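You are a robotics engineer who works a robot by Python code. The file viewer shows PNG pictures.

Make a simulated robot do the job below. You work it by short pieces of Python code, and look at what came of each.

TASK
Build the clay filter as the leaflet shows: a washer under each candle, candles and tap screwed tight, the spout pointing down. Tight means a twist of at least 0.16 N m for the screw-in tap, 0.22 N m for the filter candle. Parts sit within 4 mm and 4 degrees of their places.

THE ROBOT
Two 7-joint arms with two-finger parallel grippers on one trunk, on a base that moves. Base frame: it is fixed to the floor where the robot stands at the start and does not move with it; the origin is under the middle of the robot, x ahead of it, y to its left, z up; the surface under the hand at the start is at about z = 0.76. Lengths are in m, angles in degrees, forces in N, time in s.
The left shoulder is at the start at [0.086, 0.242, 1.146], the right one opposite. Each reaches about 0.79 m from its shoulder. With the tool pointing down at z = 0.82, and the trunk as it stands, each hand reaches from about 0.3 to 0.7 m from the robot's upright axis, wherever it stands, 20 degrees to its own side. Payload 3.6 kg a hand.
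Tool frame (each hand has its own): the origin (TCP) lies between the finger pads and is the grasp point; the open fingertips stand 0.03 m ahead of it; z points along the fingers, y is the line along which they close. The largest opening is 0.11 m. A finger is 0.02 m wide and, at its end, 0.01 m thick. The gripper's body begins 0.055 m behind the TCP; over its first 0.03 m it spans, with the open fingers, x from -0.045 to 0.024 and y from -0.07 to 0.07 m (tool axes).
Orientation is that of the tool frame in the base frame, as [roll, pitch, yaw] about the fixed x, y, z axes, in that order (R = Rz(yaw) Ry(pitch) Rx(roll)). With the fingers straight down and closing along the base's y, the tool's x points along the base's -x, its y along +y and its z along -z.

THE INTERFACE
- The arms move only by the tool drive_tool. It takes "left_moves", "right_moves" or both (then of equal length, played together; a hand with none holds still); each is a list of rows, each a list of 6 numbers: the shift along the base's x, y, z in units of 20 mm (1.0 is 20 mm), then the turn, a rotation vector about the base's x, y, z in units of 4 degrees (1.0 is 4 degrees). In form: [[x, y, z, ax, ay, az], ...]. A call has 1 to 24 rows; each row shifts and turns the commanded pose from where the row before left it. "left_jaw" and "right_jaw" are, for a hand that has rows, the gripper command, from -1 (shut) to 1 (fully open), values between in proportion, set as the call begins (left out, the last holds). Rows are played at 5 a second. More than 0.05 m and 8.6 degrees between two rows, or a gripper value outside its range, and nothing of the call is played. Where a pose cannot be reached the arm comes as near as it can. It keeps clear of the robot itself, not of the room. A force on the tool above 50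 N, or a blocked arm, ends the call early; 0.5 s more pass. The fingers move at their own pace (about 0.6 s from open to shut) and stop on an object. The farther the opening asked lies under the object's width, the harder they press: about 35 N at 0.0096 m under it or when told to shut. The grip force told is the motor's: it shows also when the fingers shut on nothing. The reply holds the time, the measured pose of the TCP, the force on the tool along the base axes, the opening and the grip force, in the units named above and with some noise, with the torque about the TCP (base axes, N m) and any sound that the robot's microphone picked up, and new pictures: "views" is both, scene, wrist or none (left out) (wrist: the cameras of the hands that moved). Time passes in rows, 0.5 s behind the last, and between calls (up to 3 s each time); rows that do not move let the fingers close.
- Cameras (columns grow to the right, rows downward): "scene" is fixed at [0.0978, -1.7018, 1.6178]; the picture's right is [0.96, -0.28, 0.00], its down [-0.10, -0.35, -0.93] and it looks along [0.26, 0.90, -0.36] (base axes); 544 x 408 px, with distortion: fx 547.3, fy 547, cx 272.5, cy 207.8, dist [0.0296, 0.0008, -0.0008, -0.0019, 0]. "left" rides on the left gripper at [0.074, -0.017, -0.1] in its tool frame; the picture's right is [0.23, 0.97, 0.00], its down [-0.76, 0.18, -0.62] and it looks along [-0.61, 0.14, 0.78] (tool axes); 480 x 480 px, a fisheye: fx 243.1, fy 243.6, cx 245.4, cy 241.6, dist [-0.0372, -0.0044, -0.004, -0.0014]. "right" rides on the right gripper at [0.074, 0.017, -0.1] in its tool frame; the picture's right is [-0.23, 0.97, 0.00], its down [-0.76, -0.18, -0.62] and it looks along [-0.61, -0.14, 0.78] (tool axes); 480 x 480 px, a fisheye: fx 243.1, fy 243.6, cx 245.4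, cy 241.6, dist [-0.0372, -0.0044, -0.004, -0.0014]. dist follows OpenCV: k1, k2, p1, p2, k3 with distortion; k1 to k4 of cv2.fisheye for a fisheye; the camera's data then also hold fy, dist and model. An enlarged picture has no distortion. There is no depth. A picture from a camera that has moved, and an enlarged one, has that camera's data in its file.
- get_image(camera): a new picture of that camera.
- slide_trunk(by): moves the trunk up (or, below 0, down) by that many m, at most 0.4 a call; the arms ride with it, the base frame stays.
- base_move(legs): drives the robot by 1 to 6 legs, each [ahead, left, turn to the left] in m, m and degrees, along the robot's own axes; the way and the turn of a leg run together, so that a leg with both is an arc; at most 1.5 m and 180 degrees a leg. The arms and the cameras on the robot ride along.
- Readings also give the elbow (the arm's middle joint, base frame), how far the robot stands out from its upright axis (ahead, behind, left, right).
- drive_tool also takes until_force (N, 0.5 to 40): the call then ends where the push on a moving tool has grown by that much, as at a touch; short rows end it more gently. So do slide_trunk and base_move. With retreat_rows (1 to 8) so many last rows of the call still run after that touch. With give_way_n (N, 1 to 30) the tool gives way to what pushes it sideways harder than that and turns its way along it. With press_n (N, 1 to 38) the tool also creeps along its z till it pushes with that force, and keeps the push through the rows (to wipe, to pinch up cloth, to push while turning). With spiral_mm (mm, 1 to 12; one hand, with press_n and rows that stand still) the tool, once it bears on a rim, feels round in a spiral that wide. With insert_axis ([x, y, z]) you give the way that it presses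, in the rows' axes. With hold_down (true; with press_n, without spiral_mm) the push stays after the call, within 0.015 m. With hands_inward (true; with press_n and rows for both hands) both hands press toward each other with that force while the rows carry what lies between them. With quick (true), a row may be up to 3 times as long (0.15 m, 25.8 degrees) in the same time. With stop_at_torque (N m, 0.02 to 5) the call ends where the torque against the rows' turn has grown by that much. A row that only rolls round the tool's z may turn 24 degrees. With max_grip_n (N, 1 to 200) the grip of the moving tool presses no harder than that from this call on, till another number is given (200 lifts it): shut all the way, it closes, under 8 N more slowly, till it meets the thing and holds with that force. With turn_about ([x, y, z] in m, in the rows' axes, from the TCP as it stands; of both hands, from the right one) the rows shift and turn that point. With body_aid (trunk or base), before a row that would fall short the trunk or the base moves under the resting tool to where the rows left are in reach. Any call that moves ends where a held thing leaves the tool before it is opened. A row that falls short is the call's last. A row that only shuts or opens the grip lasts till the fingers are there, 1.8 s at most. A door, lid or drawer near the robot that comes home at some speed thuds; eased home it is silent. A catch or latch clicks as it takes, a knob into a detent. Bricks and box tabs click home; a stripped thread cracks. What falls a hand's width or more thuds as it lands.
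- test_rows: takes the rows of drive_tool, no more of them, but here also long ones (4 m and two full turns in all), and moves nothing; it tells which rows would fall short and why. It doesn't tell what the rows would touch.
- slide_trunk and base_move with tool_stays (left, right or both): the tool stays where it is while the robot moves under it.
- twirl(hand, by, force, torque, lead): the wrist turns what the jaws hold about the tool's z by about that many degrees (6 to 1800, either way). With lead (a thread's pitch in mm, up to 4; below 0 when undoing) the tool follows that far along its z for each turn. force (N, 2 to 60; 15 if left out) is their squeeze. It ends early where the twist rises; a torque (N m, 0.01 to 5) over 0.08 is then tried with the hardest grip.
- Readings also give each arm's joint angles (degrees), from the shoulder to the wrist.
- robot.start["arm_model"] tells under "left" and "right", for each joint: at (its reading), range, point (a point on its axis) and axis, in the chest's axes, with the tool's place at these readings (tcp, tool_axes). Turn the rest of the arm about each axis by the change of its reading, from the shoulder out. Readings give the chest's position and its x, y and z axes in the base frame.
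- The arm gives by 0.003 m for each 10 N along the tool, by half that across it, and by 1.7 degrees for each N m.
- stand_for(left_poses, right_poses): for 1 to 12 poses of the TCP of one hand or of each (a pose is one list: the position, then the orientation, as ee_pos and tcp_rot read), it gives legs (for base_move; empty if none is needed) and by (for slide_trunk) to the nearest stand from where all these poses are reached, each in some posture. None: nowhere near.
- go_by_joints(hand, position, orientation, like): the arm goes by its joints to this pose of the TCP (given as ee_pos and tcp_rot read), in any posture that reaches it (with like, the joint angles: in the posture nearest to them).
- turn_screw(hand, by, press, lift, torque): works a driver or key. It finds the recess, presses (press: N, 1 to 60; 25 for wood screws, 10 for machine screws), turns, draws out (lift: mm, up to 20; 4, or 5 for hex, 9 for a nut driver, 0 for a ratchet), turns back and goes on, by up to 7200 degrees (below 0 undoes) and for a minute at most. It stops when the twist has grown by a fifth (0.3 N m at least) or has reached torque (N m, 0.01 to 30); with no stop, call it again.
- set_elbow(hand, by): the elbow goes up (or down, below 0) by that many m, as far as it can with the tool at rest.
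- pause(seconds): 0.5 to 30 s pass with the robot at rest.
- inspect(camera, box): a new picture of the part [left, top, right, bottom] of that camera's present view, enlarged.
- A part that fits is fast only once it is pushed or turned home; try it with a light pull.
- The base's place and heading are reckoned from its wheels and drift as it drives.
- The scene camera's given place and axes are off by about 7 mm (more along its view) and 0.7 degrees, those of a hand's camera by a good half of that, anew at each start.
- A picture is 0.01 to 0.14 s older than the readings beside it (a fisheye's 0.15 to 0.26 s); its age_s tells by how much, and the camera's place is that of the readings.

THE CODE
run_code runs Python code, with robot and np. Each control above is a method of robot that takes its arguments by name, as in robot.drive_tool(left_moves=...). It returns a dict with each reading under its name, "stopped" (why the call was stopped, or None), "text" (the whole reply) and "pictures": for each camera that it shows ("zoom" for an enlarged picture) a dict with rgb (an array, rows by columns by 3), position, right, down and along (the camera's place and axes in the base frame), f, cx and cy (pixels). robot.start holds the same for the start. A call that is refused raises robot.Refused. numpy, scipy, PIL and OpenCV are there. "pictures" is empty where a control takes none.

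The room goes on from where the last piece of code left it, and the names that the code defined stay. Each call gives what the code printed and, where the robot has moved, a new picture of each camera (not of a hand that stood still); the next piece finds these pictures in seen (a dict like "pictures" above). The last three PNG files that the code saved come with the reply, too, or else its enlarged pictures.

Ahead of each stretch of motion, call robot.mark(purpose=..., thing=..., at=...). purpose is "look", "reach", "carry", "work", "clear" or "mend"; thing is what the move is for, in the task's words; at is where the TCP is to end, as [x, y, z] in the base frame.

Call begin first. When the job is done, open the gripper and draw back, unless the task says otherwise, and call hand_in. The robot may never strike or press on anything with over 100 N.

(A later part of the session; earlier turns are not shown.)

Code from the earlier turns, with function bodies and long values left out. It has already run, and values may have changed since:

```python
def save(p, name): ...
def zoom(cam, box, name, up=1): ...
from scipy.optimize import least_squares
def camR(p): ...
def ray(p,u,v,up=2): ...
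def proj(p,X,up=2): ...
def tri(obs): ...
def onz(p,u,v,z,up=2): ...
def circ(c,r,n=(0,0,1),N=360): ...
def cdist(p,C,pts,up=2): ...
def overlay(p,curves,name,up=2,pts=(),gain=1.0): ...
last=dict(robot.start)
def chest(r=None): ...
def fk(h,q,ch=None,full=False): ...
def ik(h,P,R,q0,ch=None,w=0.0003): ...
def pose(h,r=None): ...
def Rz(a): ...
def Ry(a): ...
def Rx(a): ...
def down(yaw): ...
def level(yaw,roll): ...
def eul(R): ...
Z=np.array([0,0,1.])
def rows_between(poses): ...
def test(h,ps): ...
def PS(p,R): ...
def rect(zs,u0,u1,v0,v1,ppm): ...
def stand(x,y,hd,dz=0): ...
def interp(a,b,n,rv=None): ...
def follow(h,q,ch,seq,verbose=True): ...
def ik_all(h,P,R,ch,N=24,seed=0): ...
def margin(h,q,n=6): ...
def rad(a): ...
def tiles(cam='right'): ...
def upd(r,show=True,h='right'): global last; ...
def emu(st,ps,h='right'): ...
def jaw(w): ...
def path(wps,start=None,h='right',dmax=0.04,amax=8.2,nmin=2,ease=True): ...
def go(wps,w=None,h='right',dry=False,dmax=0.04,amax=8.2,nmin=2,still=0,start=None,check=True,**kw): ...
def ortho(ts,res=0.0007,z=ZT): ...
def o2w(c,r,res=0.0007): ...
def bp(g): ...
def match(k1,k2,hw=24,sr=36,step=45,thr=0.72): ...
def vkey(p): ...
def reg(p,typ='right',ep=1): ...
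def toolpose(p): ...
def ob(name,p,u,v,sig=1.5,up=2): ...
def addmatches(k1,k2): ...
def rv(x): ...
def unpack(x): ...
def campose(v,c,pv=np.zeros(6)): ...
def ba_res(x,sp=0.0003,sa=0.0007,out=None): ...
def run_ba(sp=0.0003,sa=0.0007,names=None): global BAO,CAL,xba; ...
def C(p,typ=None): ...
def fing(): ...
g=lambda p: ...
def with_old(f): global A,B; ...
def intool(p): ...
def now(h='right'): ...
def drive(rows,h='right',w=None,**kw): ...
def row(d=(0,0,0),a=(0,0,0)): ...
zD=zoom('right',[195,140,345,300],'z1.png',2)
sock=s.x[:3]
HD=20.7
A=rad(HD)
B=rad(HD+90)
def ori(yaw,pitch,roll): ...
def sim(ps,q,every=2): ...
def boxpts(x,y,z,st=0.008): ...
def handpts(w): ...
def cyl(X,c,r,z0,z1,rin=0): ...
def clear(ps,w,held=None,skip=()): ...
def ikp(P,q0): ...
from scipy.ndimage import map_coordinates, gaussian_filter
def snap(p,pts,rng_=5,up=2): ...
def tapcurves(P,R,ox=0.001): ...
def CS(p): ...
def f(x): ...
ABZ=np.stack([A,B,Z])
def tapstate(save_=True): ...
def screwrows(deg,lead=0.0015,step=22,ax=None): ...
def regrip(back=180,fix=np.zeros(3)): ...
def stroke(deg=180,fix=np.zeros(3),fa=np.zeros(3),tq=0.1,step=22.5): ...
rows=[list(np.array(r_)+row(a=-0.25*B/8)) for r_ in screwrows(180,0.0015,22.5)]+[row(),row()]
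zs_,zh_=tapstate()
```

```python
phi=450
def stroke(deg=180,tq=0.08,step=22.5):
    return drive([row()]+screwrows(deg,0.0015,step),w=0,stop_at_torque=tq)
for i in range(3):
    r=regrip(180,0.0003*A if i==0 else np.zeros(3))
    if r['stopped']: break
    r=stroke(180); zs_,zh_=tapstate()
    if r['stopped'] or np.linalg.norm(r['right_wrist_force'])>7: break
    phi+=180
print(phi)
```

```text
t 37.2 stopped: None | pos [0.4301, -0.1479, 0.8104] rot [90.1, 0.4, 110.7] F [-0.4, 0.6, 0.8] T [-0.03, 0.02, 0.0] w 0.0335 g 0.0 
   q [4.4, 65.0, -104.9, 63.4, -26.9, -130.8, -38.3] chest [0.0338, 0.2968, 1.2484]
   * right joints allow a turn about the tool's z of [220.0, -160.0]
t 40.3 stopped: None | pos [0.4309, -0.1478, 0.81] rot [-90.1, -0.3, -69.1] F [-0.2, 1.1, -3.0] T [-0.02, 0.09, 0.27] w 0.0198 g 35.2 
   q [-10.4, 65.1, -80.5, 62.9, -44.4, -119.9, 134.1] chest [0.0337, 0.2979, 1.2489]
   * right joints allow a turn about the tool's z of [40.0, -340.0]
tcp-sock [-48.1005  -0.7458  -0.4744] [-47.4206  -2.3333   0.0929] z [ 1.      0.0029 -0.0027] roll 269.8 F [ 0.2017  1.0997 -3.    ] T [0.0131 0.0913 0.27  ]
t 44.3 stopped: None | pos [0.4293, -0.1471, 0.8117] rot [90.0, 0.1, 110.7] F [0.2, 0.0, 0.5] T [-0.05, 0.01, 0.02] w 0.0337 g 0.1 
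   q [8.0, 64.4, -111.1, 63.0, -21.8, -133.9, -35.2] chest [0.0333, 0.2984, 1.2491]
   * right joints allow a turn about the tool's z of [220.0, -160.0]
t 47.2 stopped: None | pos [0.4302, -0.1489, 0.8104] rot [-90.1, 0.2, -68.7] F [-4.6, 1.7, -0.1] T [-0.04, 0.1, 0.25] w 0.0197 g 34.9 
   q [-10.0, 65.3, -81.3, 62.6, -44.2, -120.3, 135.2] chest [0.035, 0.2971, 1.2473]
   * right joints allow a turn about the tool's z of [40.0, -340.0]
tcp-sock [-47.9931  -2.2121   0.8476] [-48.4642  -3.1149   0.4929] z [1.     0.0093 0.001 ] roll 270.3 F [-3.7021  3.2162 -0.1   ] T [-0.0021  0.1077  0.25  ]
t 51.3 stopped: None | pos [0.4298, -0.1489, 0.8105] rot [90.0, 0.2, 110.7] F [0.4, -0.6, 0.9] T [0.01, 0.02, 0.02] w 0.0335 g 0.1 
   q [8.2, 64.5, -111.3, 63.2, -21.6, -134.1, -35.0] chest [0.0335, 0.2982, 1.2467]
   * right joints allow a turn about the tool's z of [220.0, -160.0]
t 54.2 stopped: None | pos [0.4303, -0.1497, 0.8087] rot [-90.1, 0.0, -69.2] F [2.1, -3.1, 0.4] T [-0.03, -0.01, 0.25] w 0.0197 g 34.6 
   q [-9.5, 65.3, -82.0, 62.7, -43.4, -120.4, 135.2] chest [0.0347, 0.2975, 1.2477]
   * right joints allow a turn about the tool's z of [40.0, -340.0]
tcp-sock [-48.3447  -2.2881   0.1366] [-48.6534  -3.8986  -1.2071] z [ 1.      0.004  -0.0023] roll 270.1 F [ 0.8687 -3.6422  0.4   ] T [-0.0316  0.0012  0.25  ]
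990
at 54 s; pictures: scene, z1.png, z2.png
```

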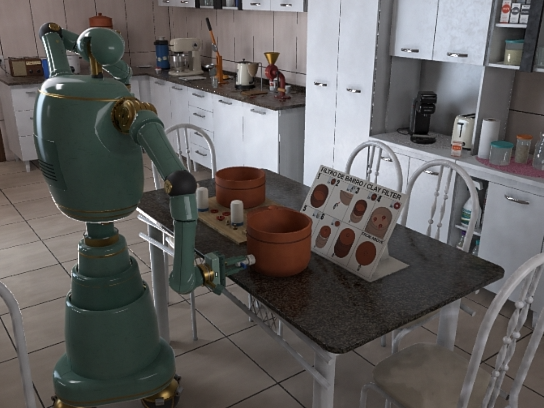

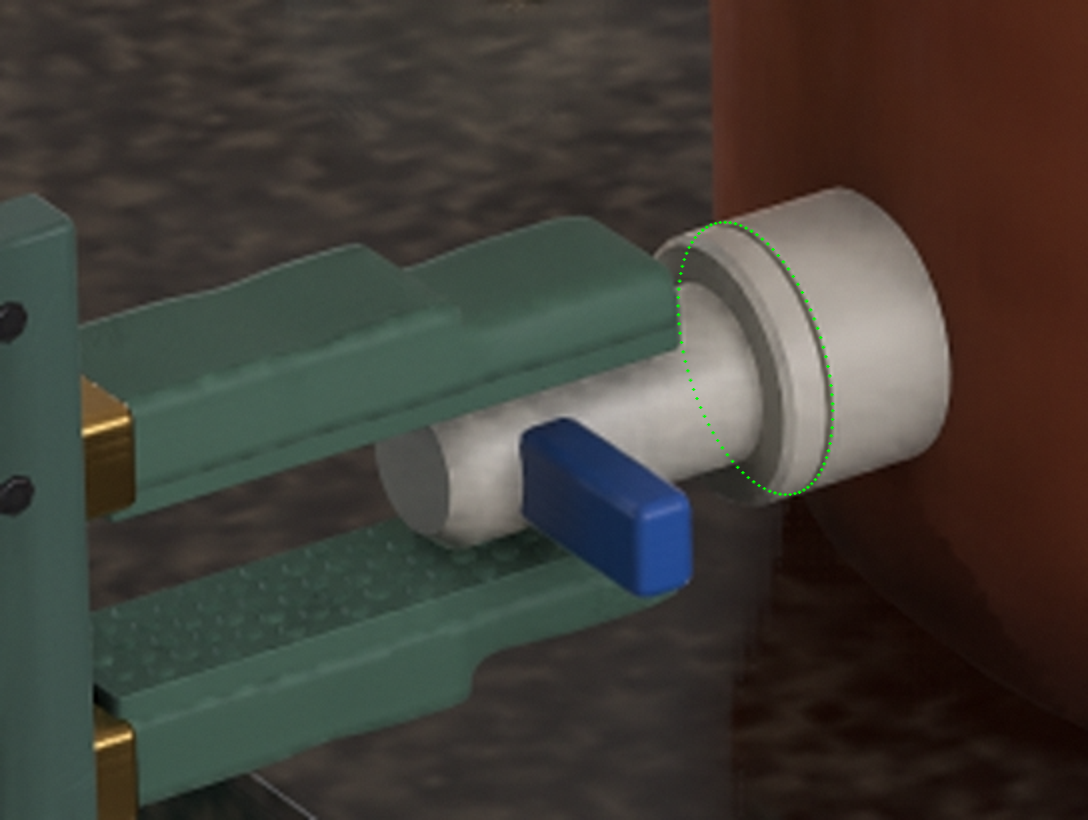

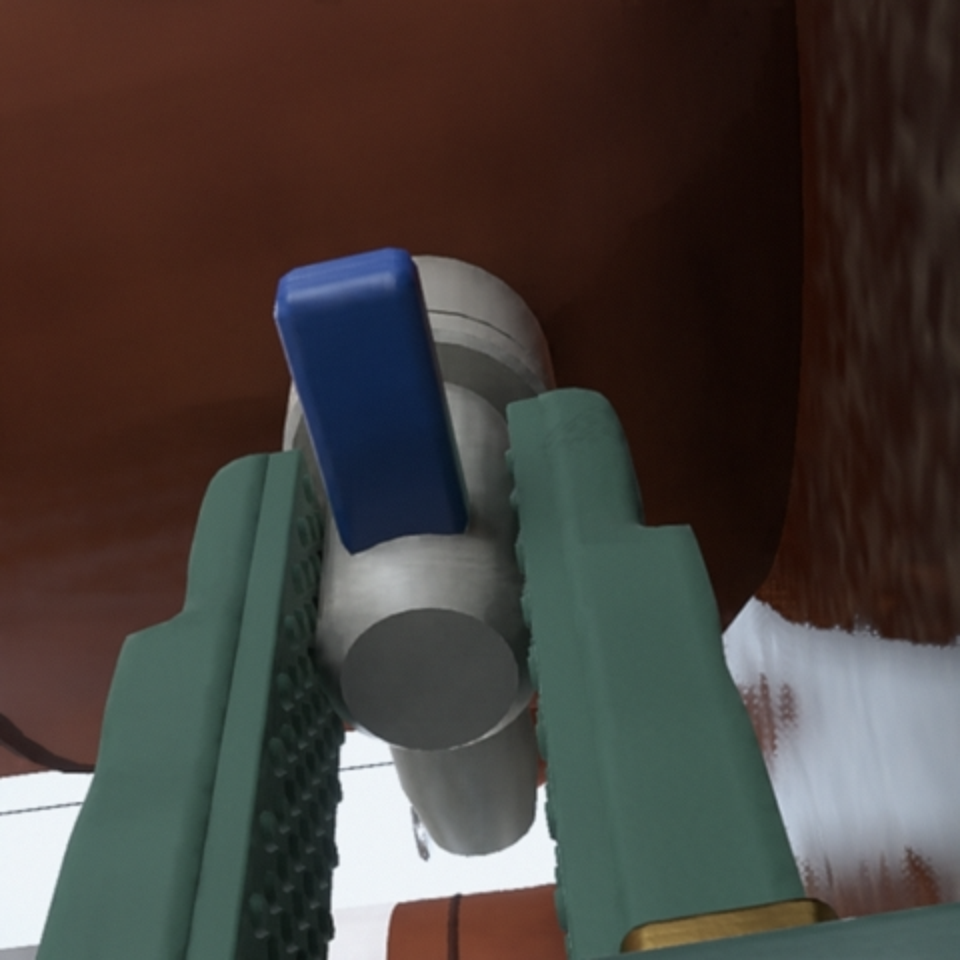

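```python
def regrip(back=180,fix=np.zeros(3),fa=np.zeros(3)):
    rows=[row(),row(-0.017*A),row(-0.017*A)]+screwrows(-back,0,23)+[row(0.017*A+fix,fa),row(0.017*A)]
    return drive(rows,w=0.034)
r=regrip(180,0.002*A,0.2*Z)
zs_,zh_=tapstate()
```

```text
t 57.4 stopped: None | pos [0.4329, -0.1465, 0.8091] rot [89.8, 0.2, 111.3] F [0.8, -0.3, -0.4] T [0.0, 0.01, 0.01] w 0.0337 g 0.1 
   q [10.0, 64.0, -113.9, 62.3, -20.2, -134.9, -34.0] chest [0.0351, 0.2977, 1.2464]
   * right joints allow a turn about the tool's z of [220.0, -160.0]
tcp-sock [-44.5783  -1.96    -0.5109] [-45.0902  -1.8242  -0.8071] z [0.9999 0.0097 0.0052] roll 89.8 F [ 0.6423 -0.5634 -0.4   ] T [0.0035 0.0094 0.01  ]
at 57 s; pictures: scene, right, z1.png, z2.png
```

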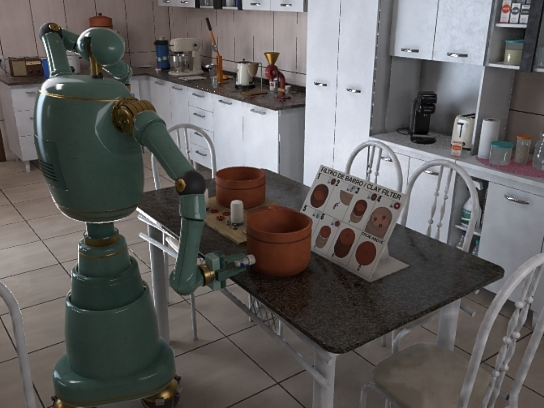

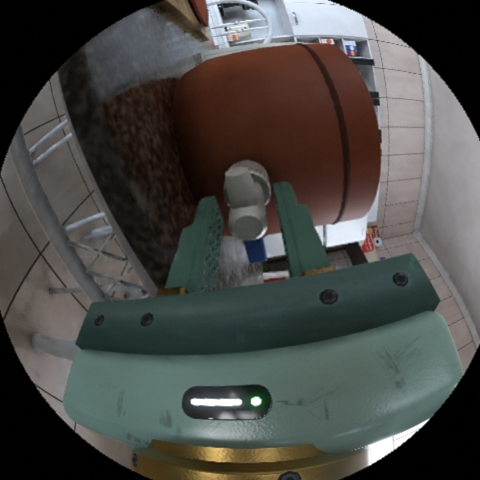

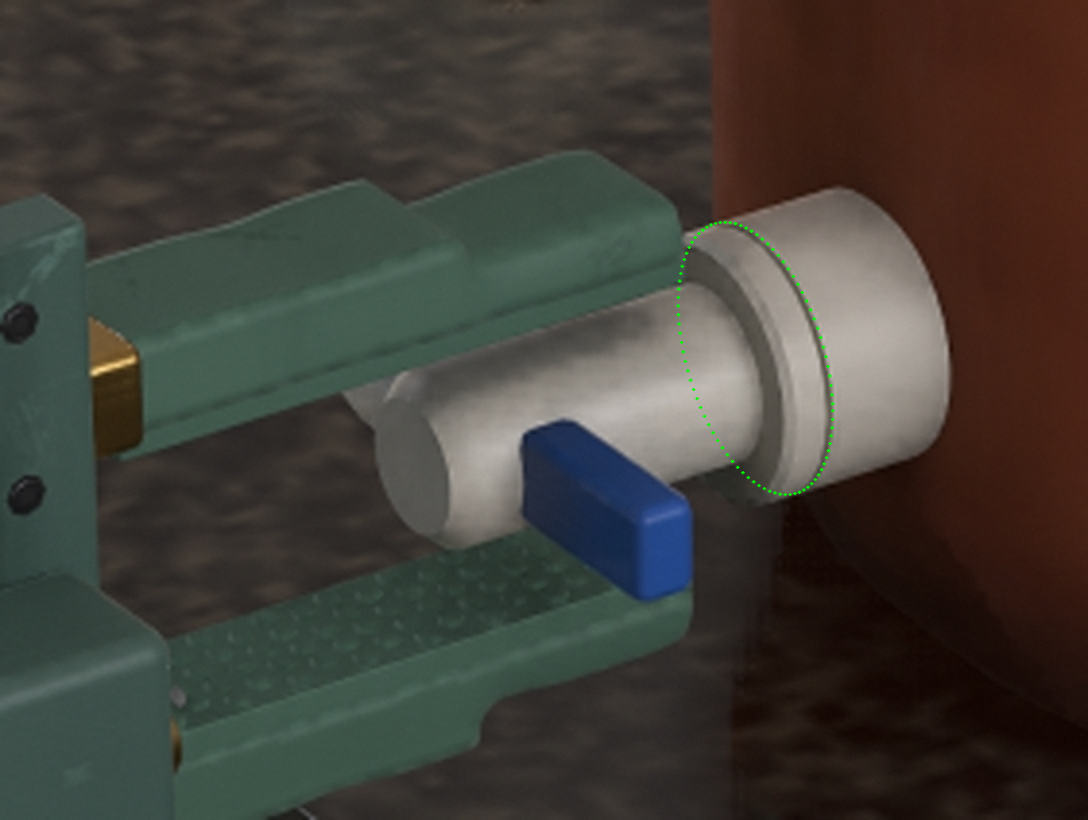

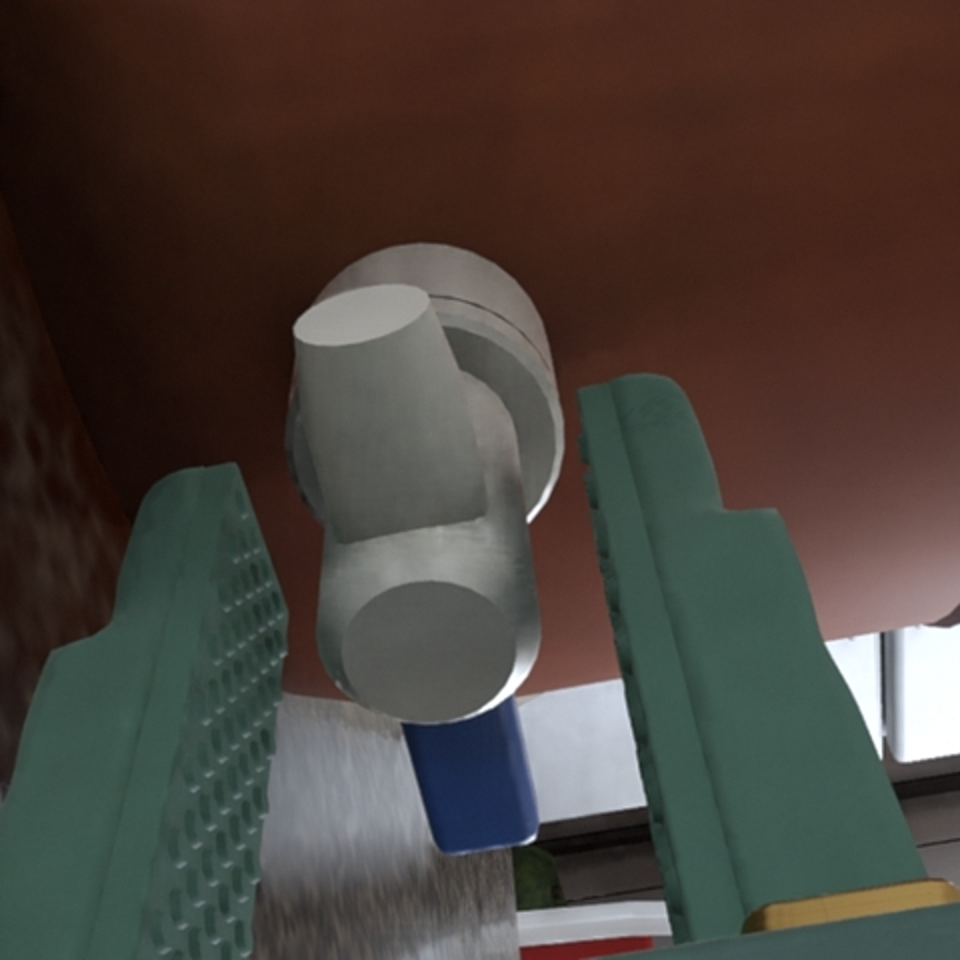

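```python
def fitcircle(p,c0,r,n=(0,0,1),free=(0,1,2),rng_=8,ang=None,iters=3,N=48,freer=False):
    """edge fit of a circle of known normal in one picture"""
    g=gaussian_filter(p['rgb'].astype(float),(0.8,0.8,0)); gy,gx=np.gradient(g,axis=(0,1)); x=np.r_[c0,r].astype(float); idx=list(free)+([3] if freer else [])
    for it in range(iters):
        Cc=circ(x[:3],x[3],n,N+1); uv=proj(p,Cc,2); tg=np.gradient(uv,axis=0); nr=np.stack([-tg[:,1],tg[:,0]],1); nr/=np.linalg.norm(nr,axis=1)[:,None]; pts=[]
        for i in range(N):
            if ang is not None and not ang(Cc[i]-x[:3]): continue
            t=np.linspace(-rng_,rng_,41)/(1+it*0.5); q=(uv[i]+t[:,None]*nr[i]+.5)/2-.5
            if q.min()<1 or q[:,0].max()>g.shape[1]-2 or q[:,1].max()>g.shape[0]-2: continue
            m=sum((map_coordinates(gx[...,k],q.T[::-1],order=1)*nr[i,0]+map_coordinates(gy[...,k],q.T[::-1],order=1)*nr[i,1])**2 for k in range(3))
            j=m.argmax()
            if 0<j<40 and m[j]>2: pts.append(uv[i]+t[j]*nr[i])
        def f(y):
            xx=x.copy(); xx[idx]=y; return cdist(p,circ(xx[:3],xx[3],n,120),pts)
        s=least_squares(f,x[idx],x_scale=0.001,loss='cauchy',f_scale=1.0); x[idx]=s.x
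    return x,len(pts),round(float(np.median(np.abs(s.fun))),2)
print('ref',fitcircle(intool(zD),[0.001,0,-0.002],0.008,free=(0,1),freer=True))
e=fitcircle(intool(zh_),onz(intool(zh_),429,650,0.002),0.0078); print(e)
```

```text
ref (array([ 0.0009,  0.0001, -0.002 ,  0.0078]), 44, 0.45)
(array([0.0009, 0.0004, 0.002 , 0.0078]), 43, 0.79)
at 57 s; pictures: none, as the robot has not moved
```

```python
A2=rad(HD+0.35)
r=drive([row()]+screwrows(180,0.00175,12,A2),w=0,stop_at_torque=0.08)
zs_,zh_=tapstate()
```

```text
t 60.4 stopped: stopped in row 12 (right hand): the torque grew by the amount asked; the commanded pose is now the measured one | pos [0.4346, -0.147, 0.8094] rot [-89.2, -69.3, -69.8] F [-1.1, -1.0, 0.8] T [0.14, 0.03, 0.0] w 0.0194 g 35.2 
   q [-1.0, 65.3, -95.2, 62.5, -34.4, -126.0, 69.7] chest [0.0348, 0.2976, 1.2466]
   * right joints allow a turn about the tool's z of [110.0, -270.0]
   * stopped in row 12 (right hand) the torque grew by the amount asked; the commanded pose is now the measured one
tcp-sock [-44.6555  -1.82    -0.6715] [-43.6766  -2.8928  -0.5071] z [1.     0.0032 0.0049] roll 200.8 F [-1.3825 -0.5466  0.8   ] T [ 0.1416 -0.0214  0.    ]
at 60 s; pictures: scene, right, z1.png, z2.png
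```

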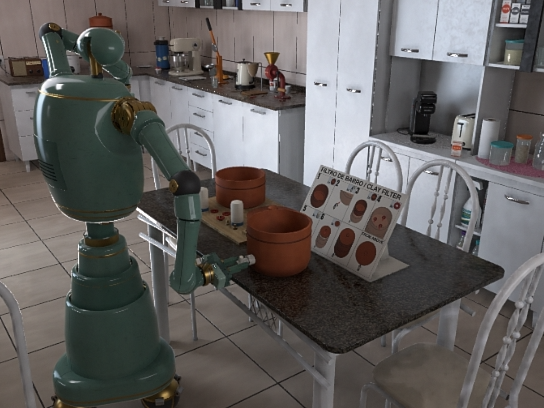

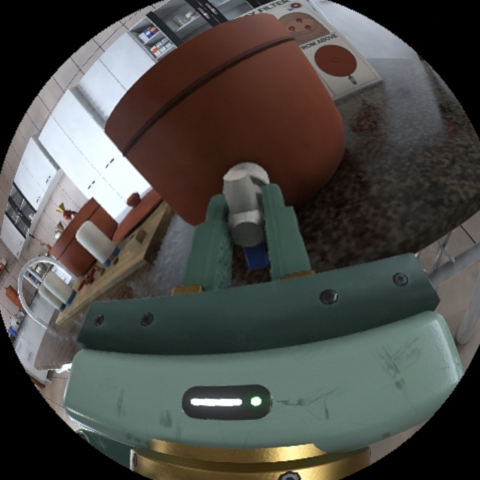

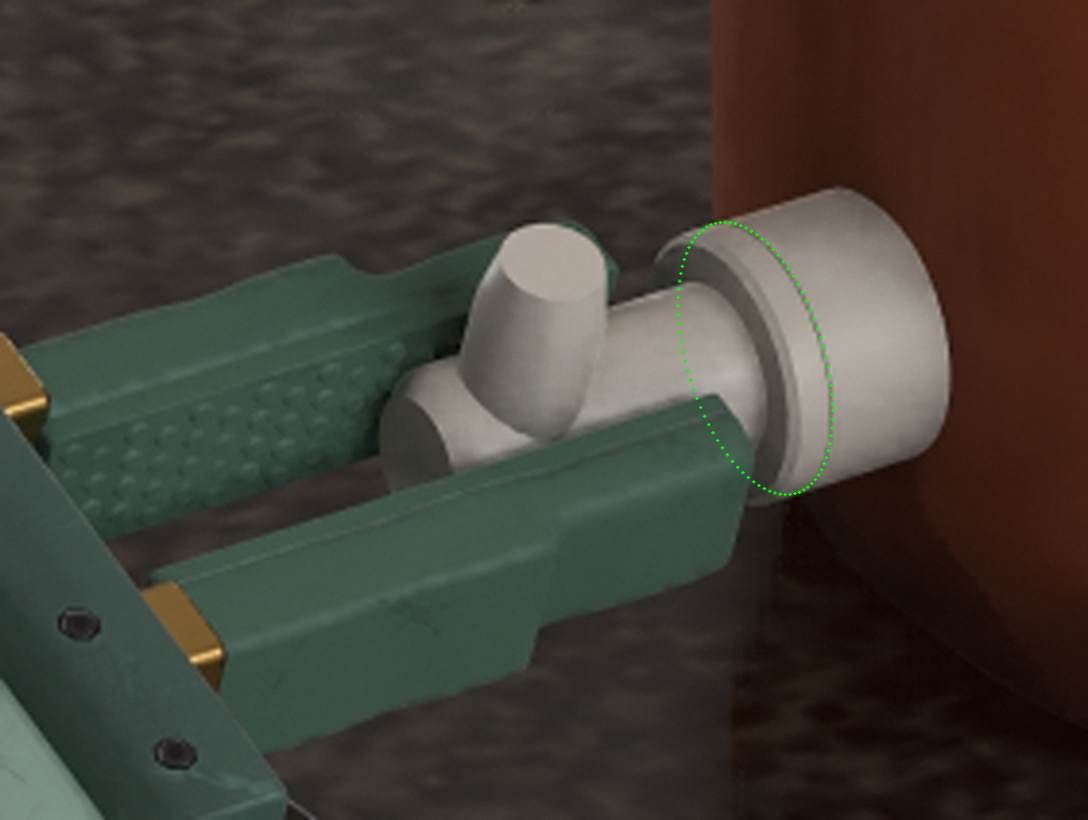

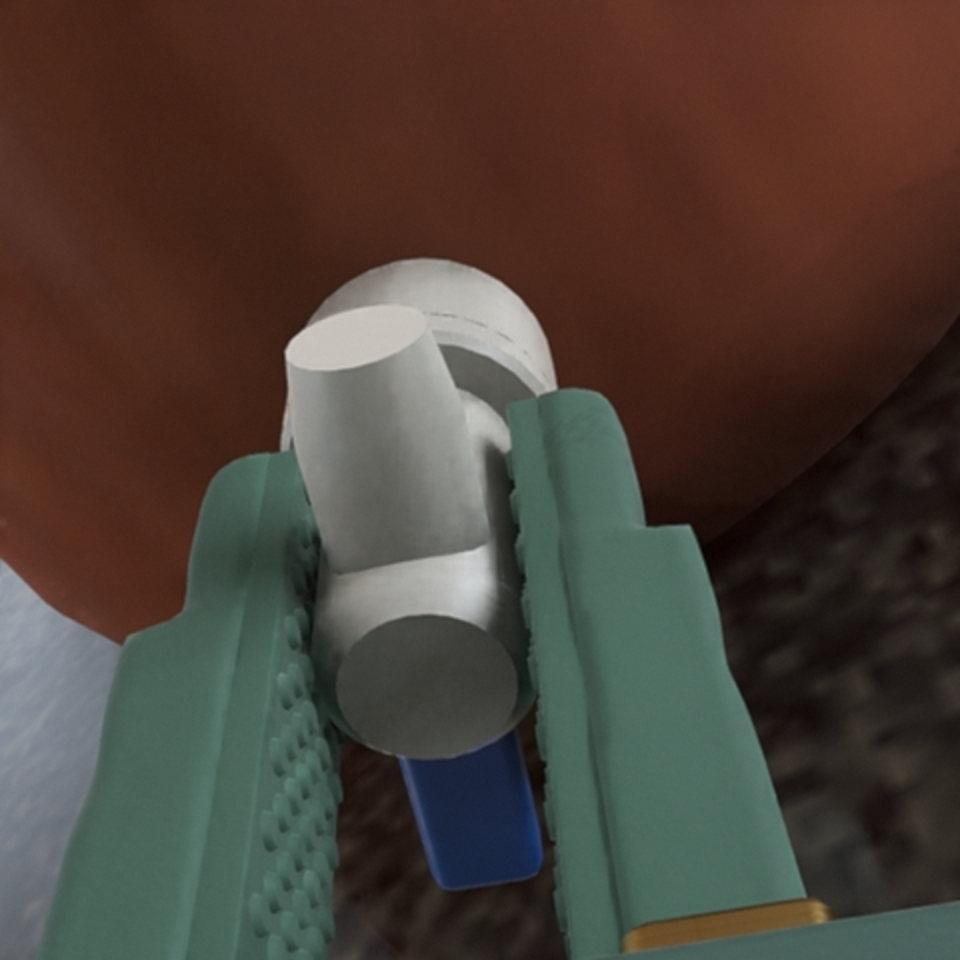

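```python
def rollnow():
    R=pose('right')[1]; return np.degrees(np.arctan2(R[:,0]@B,-R[2,0]))%360
def meanT(n=3):
    T=[last['right_torque']]
    for i in range(n): T.append(upd(robot.pause(seconds=0.5),False)['right_torque'])
    return np.array(T)
print((meanT()@ABZ.T).round(3))
for i in range(2):
    r=drive(screwrows(6,0.00175,2,A2),stop_at_torque=0.45)
    T=meanT()@ABZ.T; print('roll',rollnow(),T[:,0].round(3),T.mean(0))
    if r['stopped'] or abs(T[:,0].mean())>0.25: break
zs_,zh_=tapstate()
```

```text
[[ 0.142 -0.021  0.   ]
 [ 0.139  0.001 -0.03 ]
 [ 0.137  0.023 -0.05 ]
 [ 0.115  0.021 -0.04 ]]
t 62.8 stopped: None | pos [0.4346, -0.147, 0.8094] rot [-89.4, -64.0, -69.7] F [0.0, -0.9, 3.2] T [-0.2, -0.06, 0.02] w 0.0194 g 35.2 
   q [-1.7, 65.3, -94.1, 62.6, -35.1, -125.6, 74.6] chest [0.0351, 0.2976, 1.2466]
   * right joints allow a turn about the tool's z of [100.0, -280.0]
roll 205.99944986437046 [-0.208 -0.141 -0.166 -0.185] [-0.175  -0.0247  0.0075]
t 65.4 stopped: None | pos [0.4346, -0.1469, 0.8094] rot [-89.6, -57.8, -69.6] F [-0.1, -2.5, 2.0] T [-0.22, -0.15, -0.02] w 0.0194 g 34.9 
   q [-2.4, 65.4, -92.9, 62.7, -36.0, -124.9, 80.2] chest [0.0348, 0.2974, 1.2466]
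   * right joints allow a turn about the tool's z of [100.0, -280.0]
roll 212.19964585062564 [-0.259 -0.278 -0.231 -0.23 ] [-0.2492 -0.0582 -0.0125]
tcp-sock [-44.2607  -3.7958   0.1378] [-43.6413  -2.7993  -0.5071] z [ 1.     -0.0004  0.0057] roll 212.2 F [-1.5156 -2.3136  2.5   ] T [-0.2295 -0.0416  0.    ]
at 67 s; pictures: scene, right, z1.png, z2.png
```

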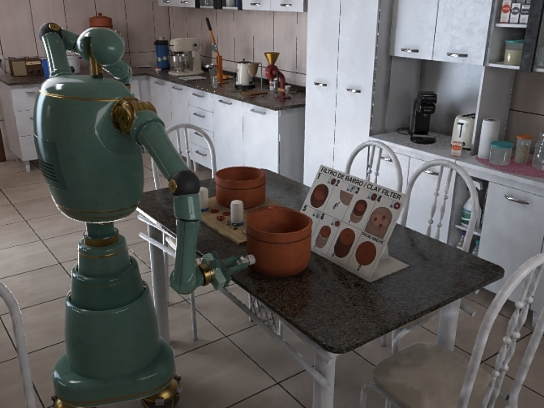

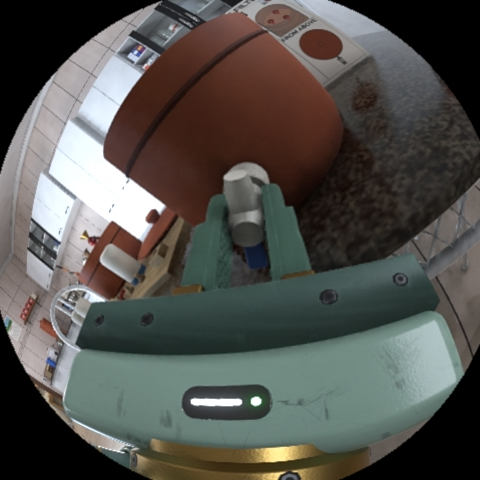

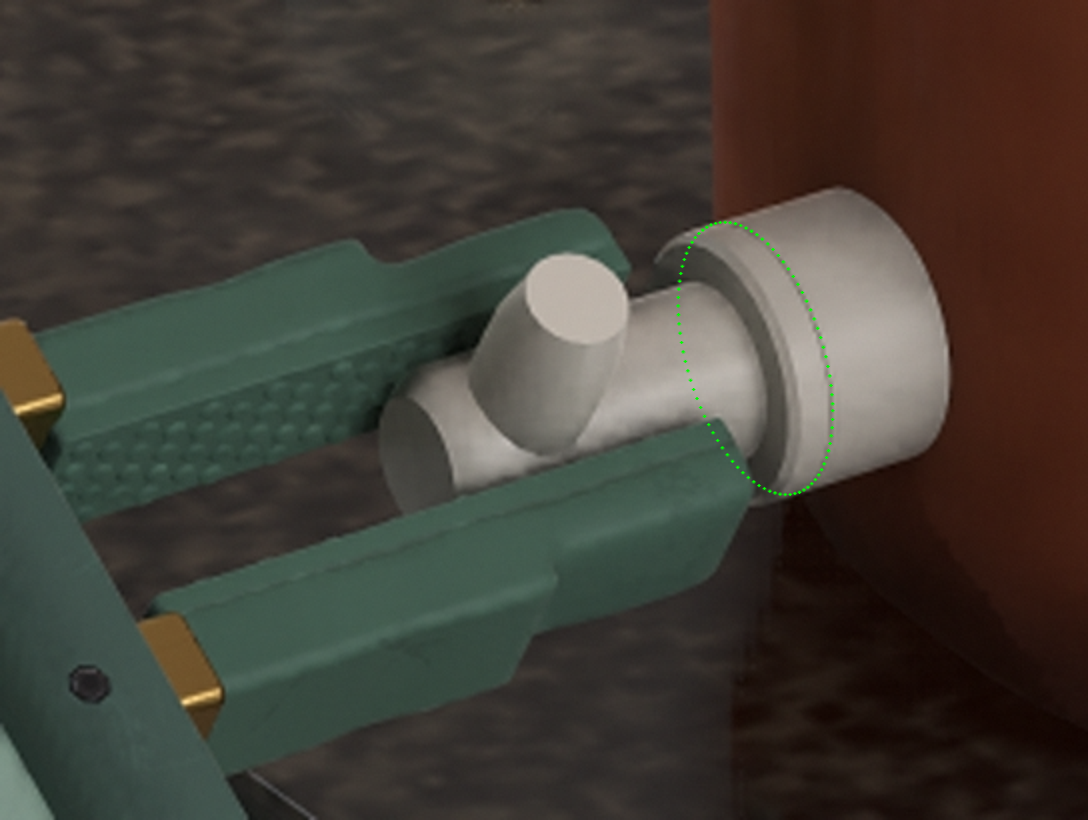

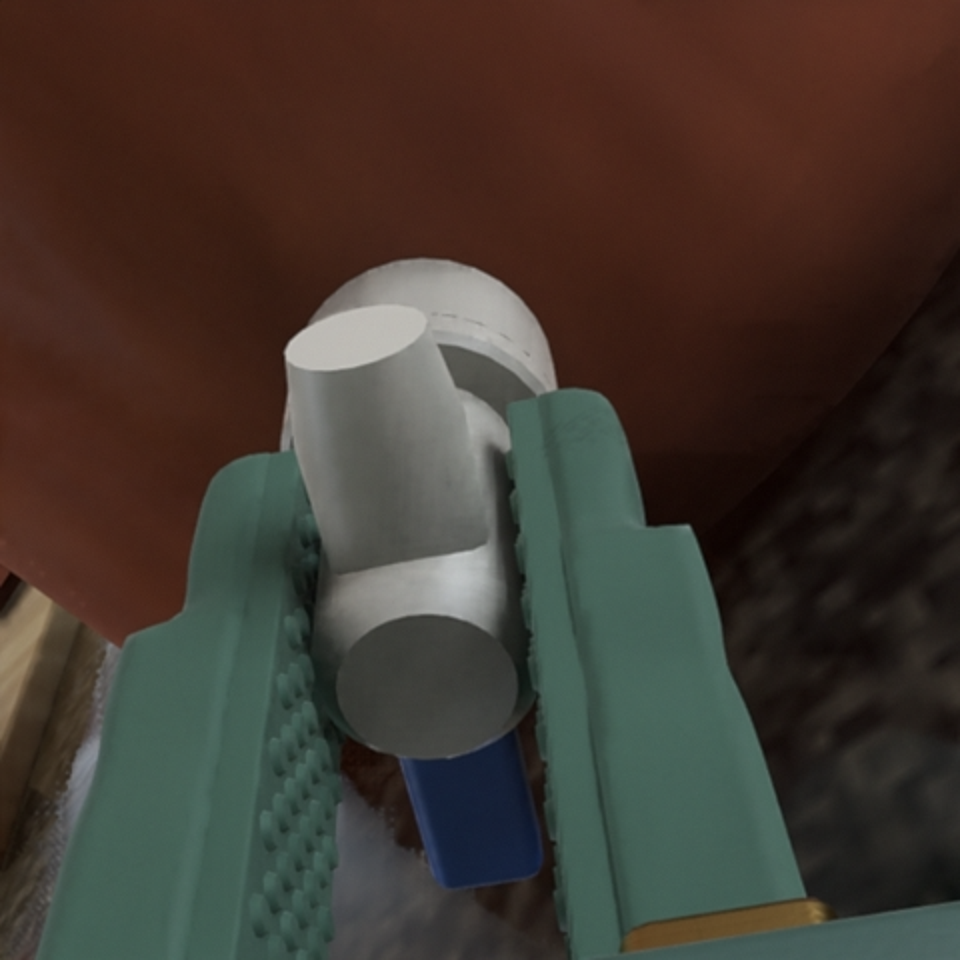

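```python
for lo in (-50,-55,-60,-65):
    n=6; rows=[row(a=A2*(lo-212.2)/n)]*n+[row(-0.034*A)]+[row(a=A2*45)]*8+[row(0.034*A)]
    print(lo,robot.test_rows(right_moves=[[float(v) for v in r_] for r_ in rows])['text'])
```

```text
-50 every row is in reach
-55 every row is in reach
-60 every row is in reach
-65 every row is in reach
at 67 s; pictures: scene
```

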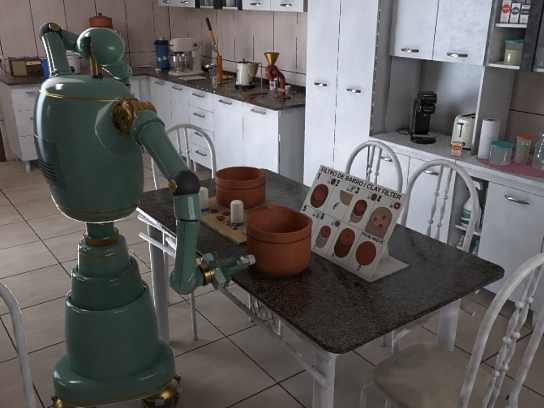

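```python
robot.mark(purpose='mend',thing='screw-in tap',at=(sock-0.052*A).tolist())
r=drive(screwrows(-9.2,0.00175,10,A2)+screwrows(-260,0.00175,20,A2)+[row(),row()])
phi=843
zs_,zh_=tapstate()
```

```text
t 70.1 stopped: None | pos [0.4331, -0.1482, 0.8099] rot [-90.3, 33.2, -69.6] F [-1.6, -2.3, -0.1] T [-0.02, 0.06, -0.01] w 0.0194 g 34.7 
   q [18.3, 62.2, -128.3, 63.5, -7.0, -142.3, -173.8] chest [0.0343, 0.2981, 1.2476]
   * left_mean force [0.25, -0.04, 0.49]
   * right_mean force [-1.63, -2.52, -0.16]
   * right joints allow a turn about the tool's z of [360.0, -10.0]
tcp-sock [-44.6401  -2.3578   1.0326] [-45.504   -3.4851  -0.0071] z [ 1.     -0.0023 -0.0038] roll 303.3 F [-2.3097 -1.586  -0.1   ] T [ 0.0025  0.0632 -0.01  ]
at 70 s; pictures: scene, right, z1.png, z2.png
```

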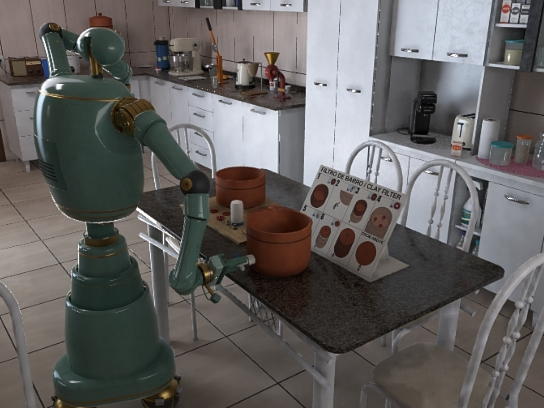

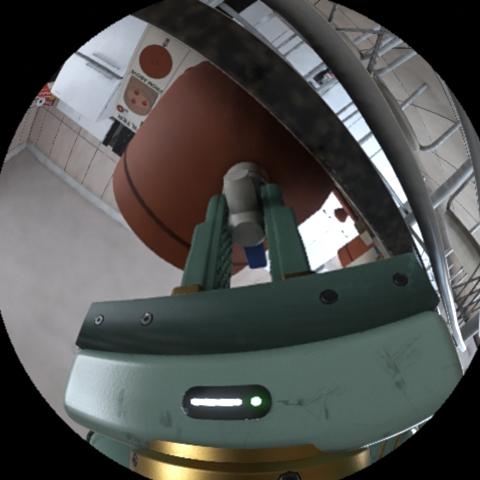

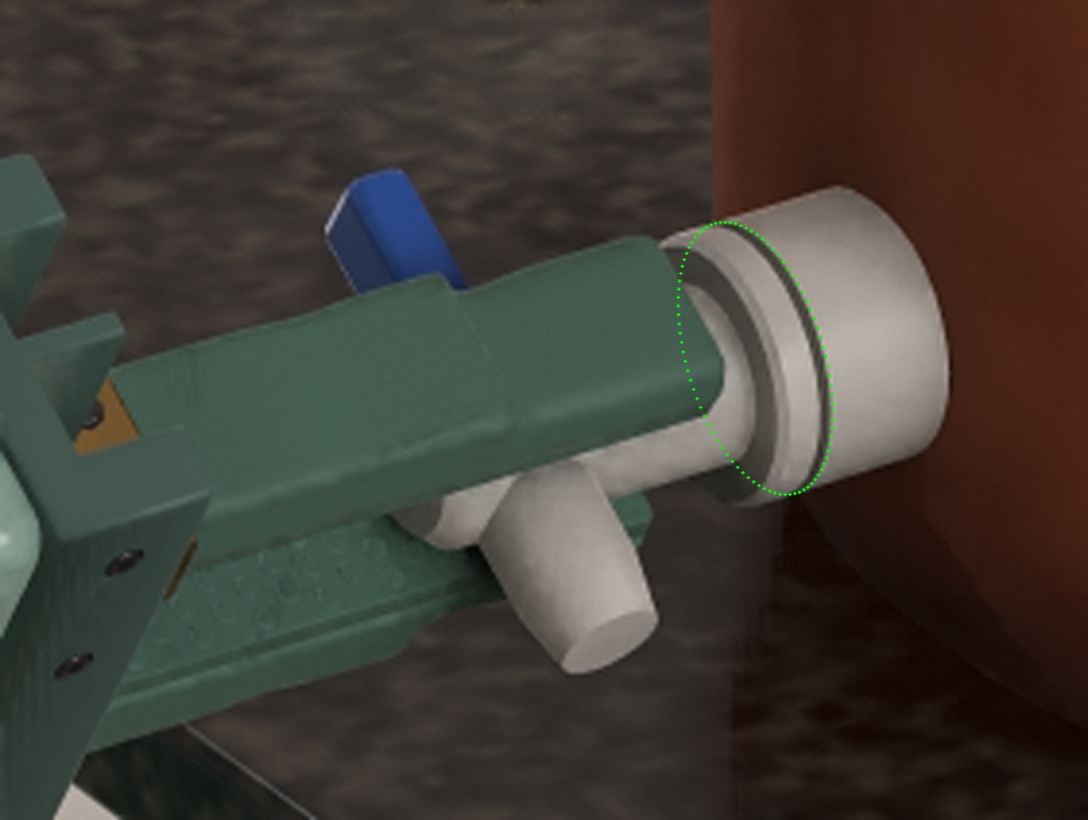

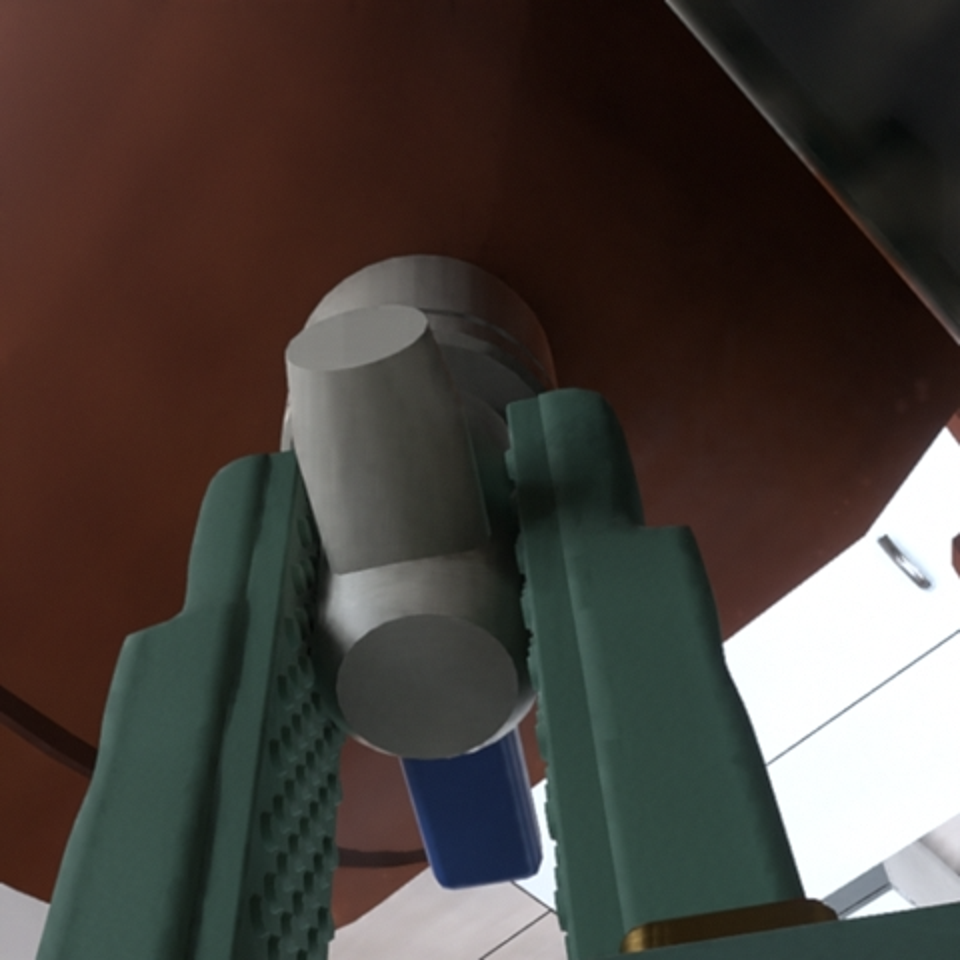

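```python
A=A2.copy(); B=np.cross(Z,A); ABZ=np.stack([A,B,Z])
r=regrip(-360,-0.0006*A-0.0002*B)
zs_,zh_=tapstate()
def tapinhand(zh,z0=0.0):
    e=fitcircle(intool(zh),[0.0009,0,z0],0.0078,rng_=16,iters=4); print('tap end in hand',e); return e[0][:3]-[0.0009,0.0001,0]
tapinhand(zh_)
```

```text
t 75.0 stopped: None | pos [0.4331, -0.149, 0.8093] rot [-90.2, 33.1, -69.1] F [0.1, -0.4, 0.1] T [-0.02, -0.03, 0.02] w 0.0338 g 0.0 
   q [-17.6, 64.5, -68.2, 62.7, -53.0, -114.2, 164.8] chest [0.034, 0.2986, 1.2477]
   * right joints allow a turn about the tool's z of [10.0, -360.0]
tcp-sock [-45.424   -2.6665   0.4457] [-45.8118  -3.9537  -0.6071] z [ 1.     -0.0039 -0.0018] roll 303.2 F [-0.0503 -0.4092  0.1   ] T [-0.0294 -0.0208  0.02  ]
tap end in hand (array([ 0.015 ,  0.004 , -0.0209,  0.0078]), 33, 1.16)
at 75 s; pictures: scene, right, z1.png, z2.png
```

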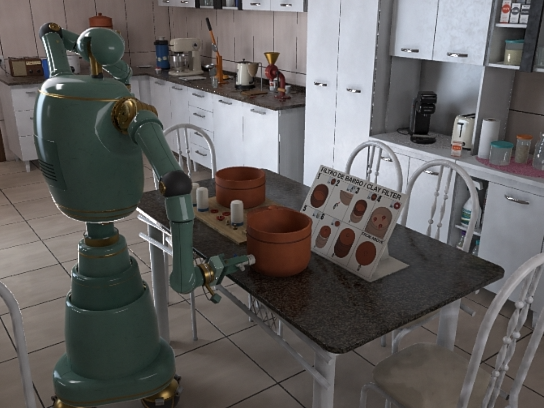

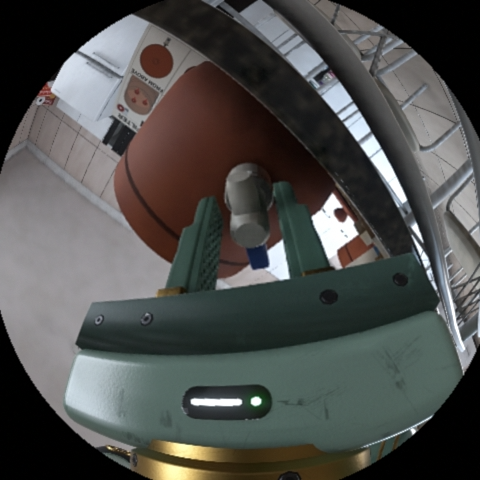

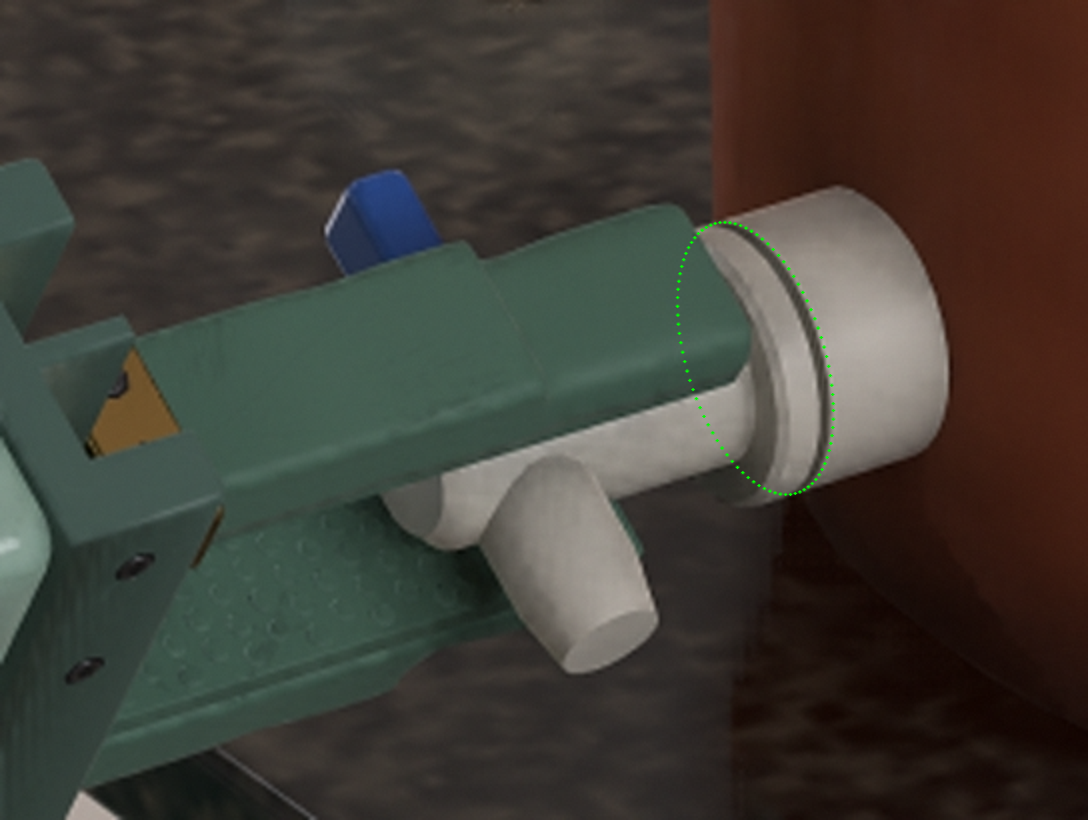

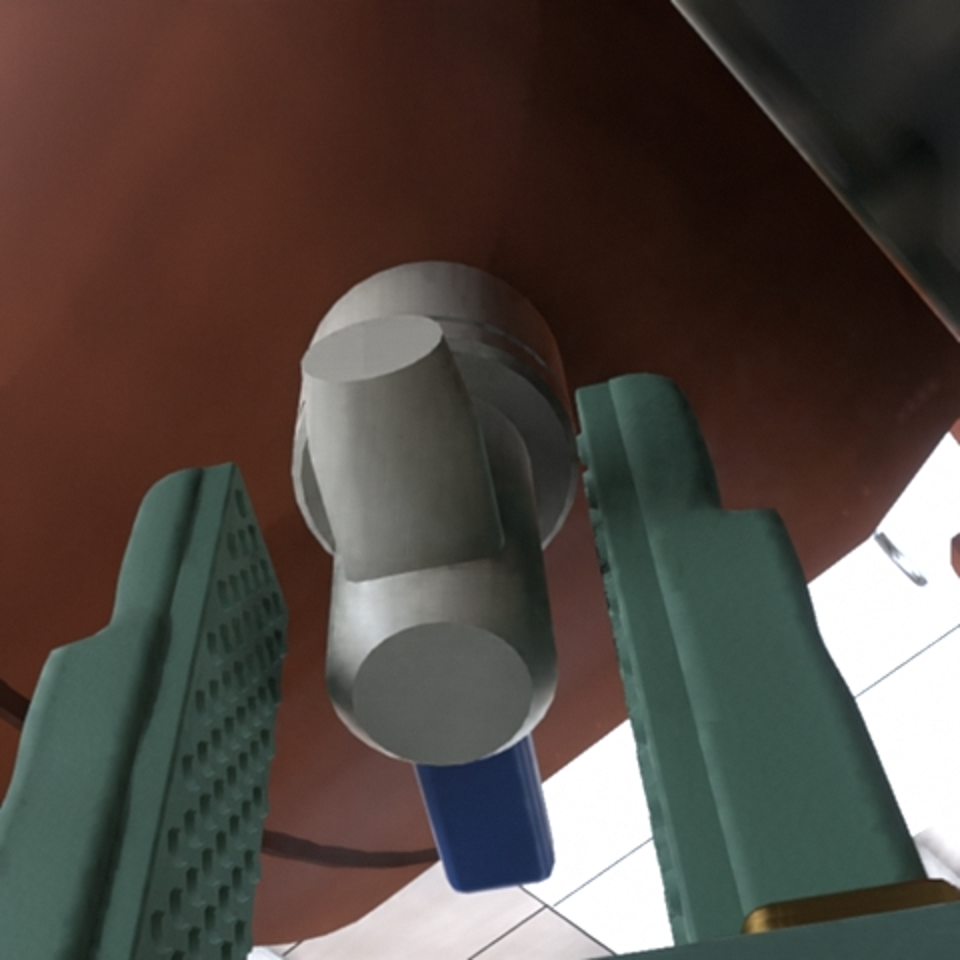

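```python
def off_from(zh,u,v,ref=(427,684)):
    d=onz(intool(zh),u,v,-0.002)-onz(intool(zh),*ref,-0.002); print('offset tool',d*1000); return toolpose(zh)[1]@d
fx=off_from(zh_,443,692)*0.7; print(ABZ@fx)
r=drive([row(fx),row(),row()]+screwrows(-358,0.00175,21)+[row(),row()],w=0); phi-=358
zs_,zh_=tapstate(False)
if not r['stopped']:
    r=regrip(-360)
    zs_,zh_=tapstate()
```

```text
offset tool [-1.1635  1.1582  0.    ]
[ 0.      0.0011 -0.0002]
t 80.0 stopped: None | pos [0.4292, -0.1465, 0.8096] rot [-90.2, 35.1, -69.7] F [1.5, -2.2, 0.0] T [0.04, 0.03, -0.21] w 0.0197 g 35.0 
   q [15.7, 62.9, -124.0, 63.8, -10.4, -140.6, -174.0] chest [0.0347, 0.2983, 1.2471]
   * left_mean force [-0.09, 0.08, 0.21]
   * right_mean force [1.66, -2.31, 0.06]
   * right joints allow a turn about the tool's z of [360.0, -10.0]
tcp-sock [-47.786   -1.0712  -0.2107] [-48.5536  -0.2197  -0.3071] z [ 0.9999 -0.0118 -0.0018] roll 305.2 F [ 0.6097 -2.592   0.    ] T [ 0.0481  0.0136 -0.21  ]
t 84.8 stopped: None | pos [0.4309, -0.1464, 0.8106] rot [-90.1, 35.4, -69.3] F [0.5, 0.0, 0.2] T [0.04, 0.03, -0.02] w 0.0338 g 0.1 
   q [-19.7, 64.3, -65.0, 63.5, -54.9, -113.2, 165.9] chest [0.0339, 0.2993, 1.2473]
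   * right joints allow a turn about the tool's z of [10.0, -360.0]
tcp-sock [-46.9063  -0.3895   0.3249] [-46.9311  -0.737    0.6929] z [ 1.     -0.0042 -0.0014] roll 305.5 F [ 0.4666 -0.1796  0.2   ] T [ 0.0481  0.0136 -0.02  ]
at 85 s; pictures: scene, z1.png, z2.png
```

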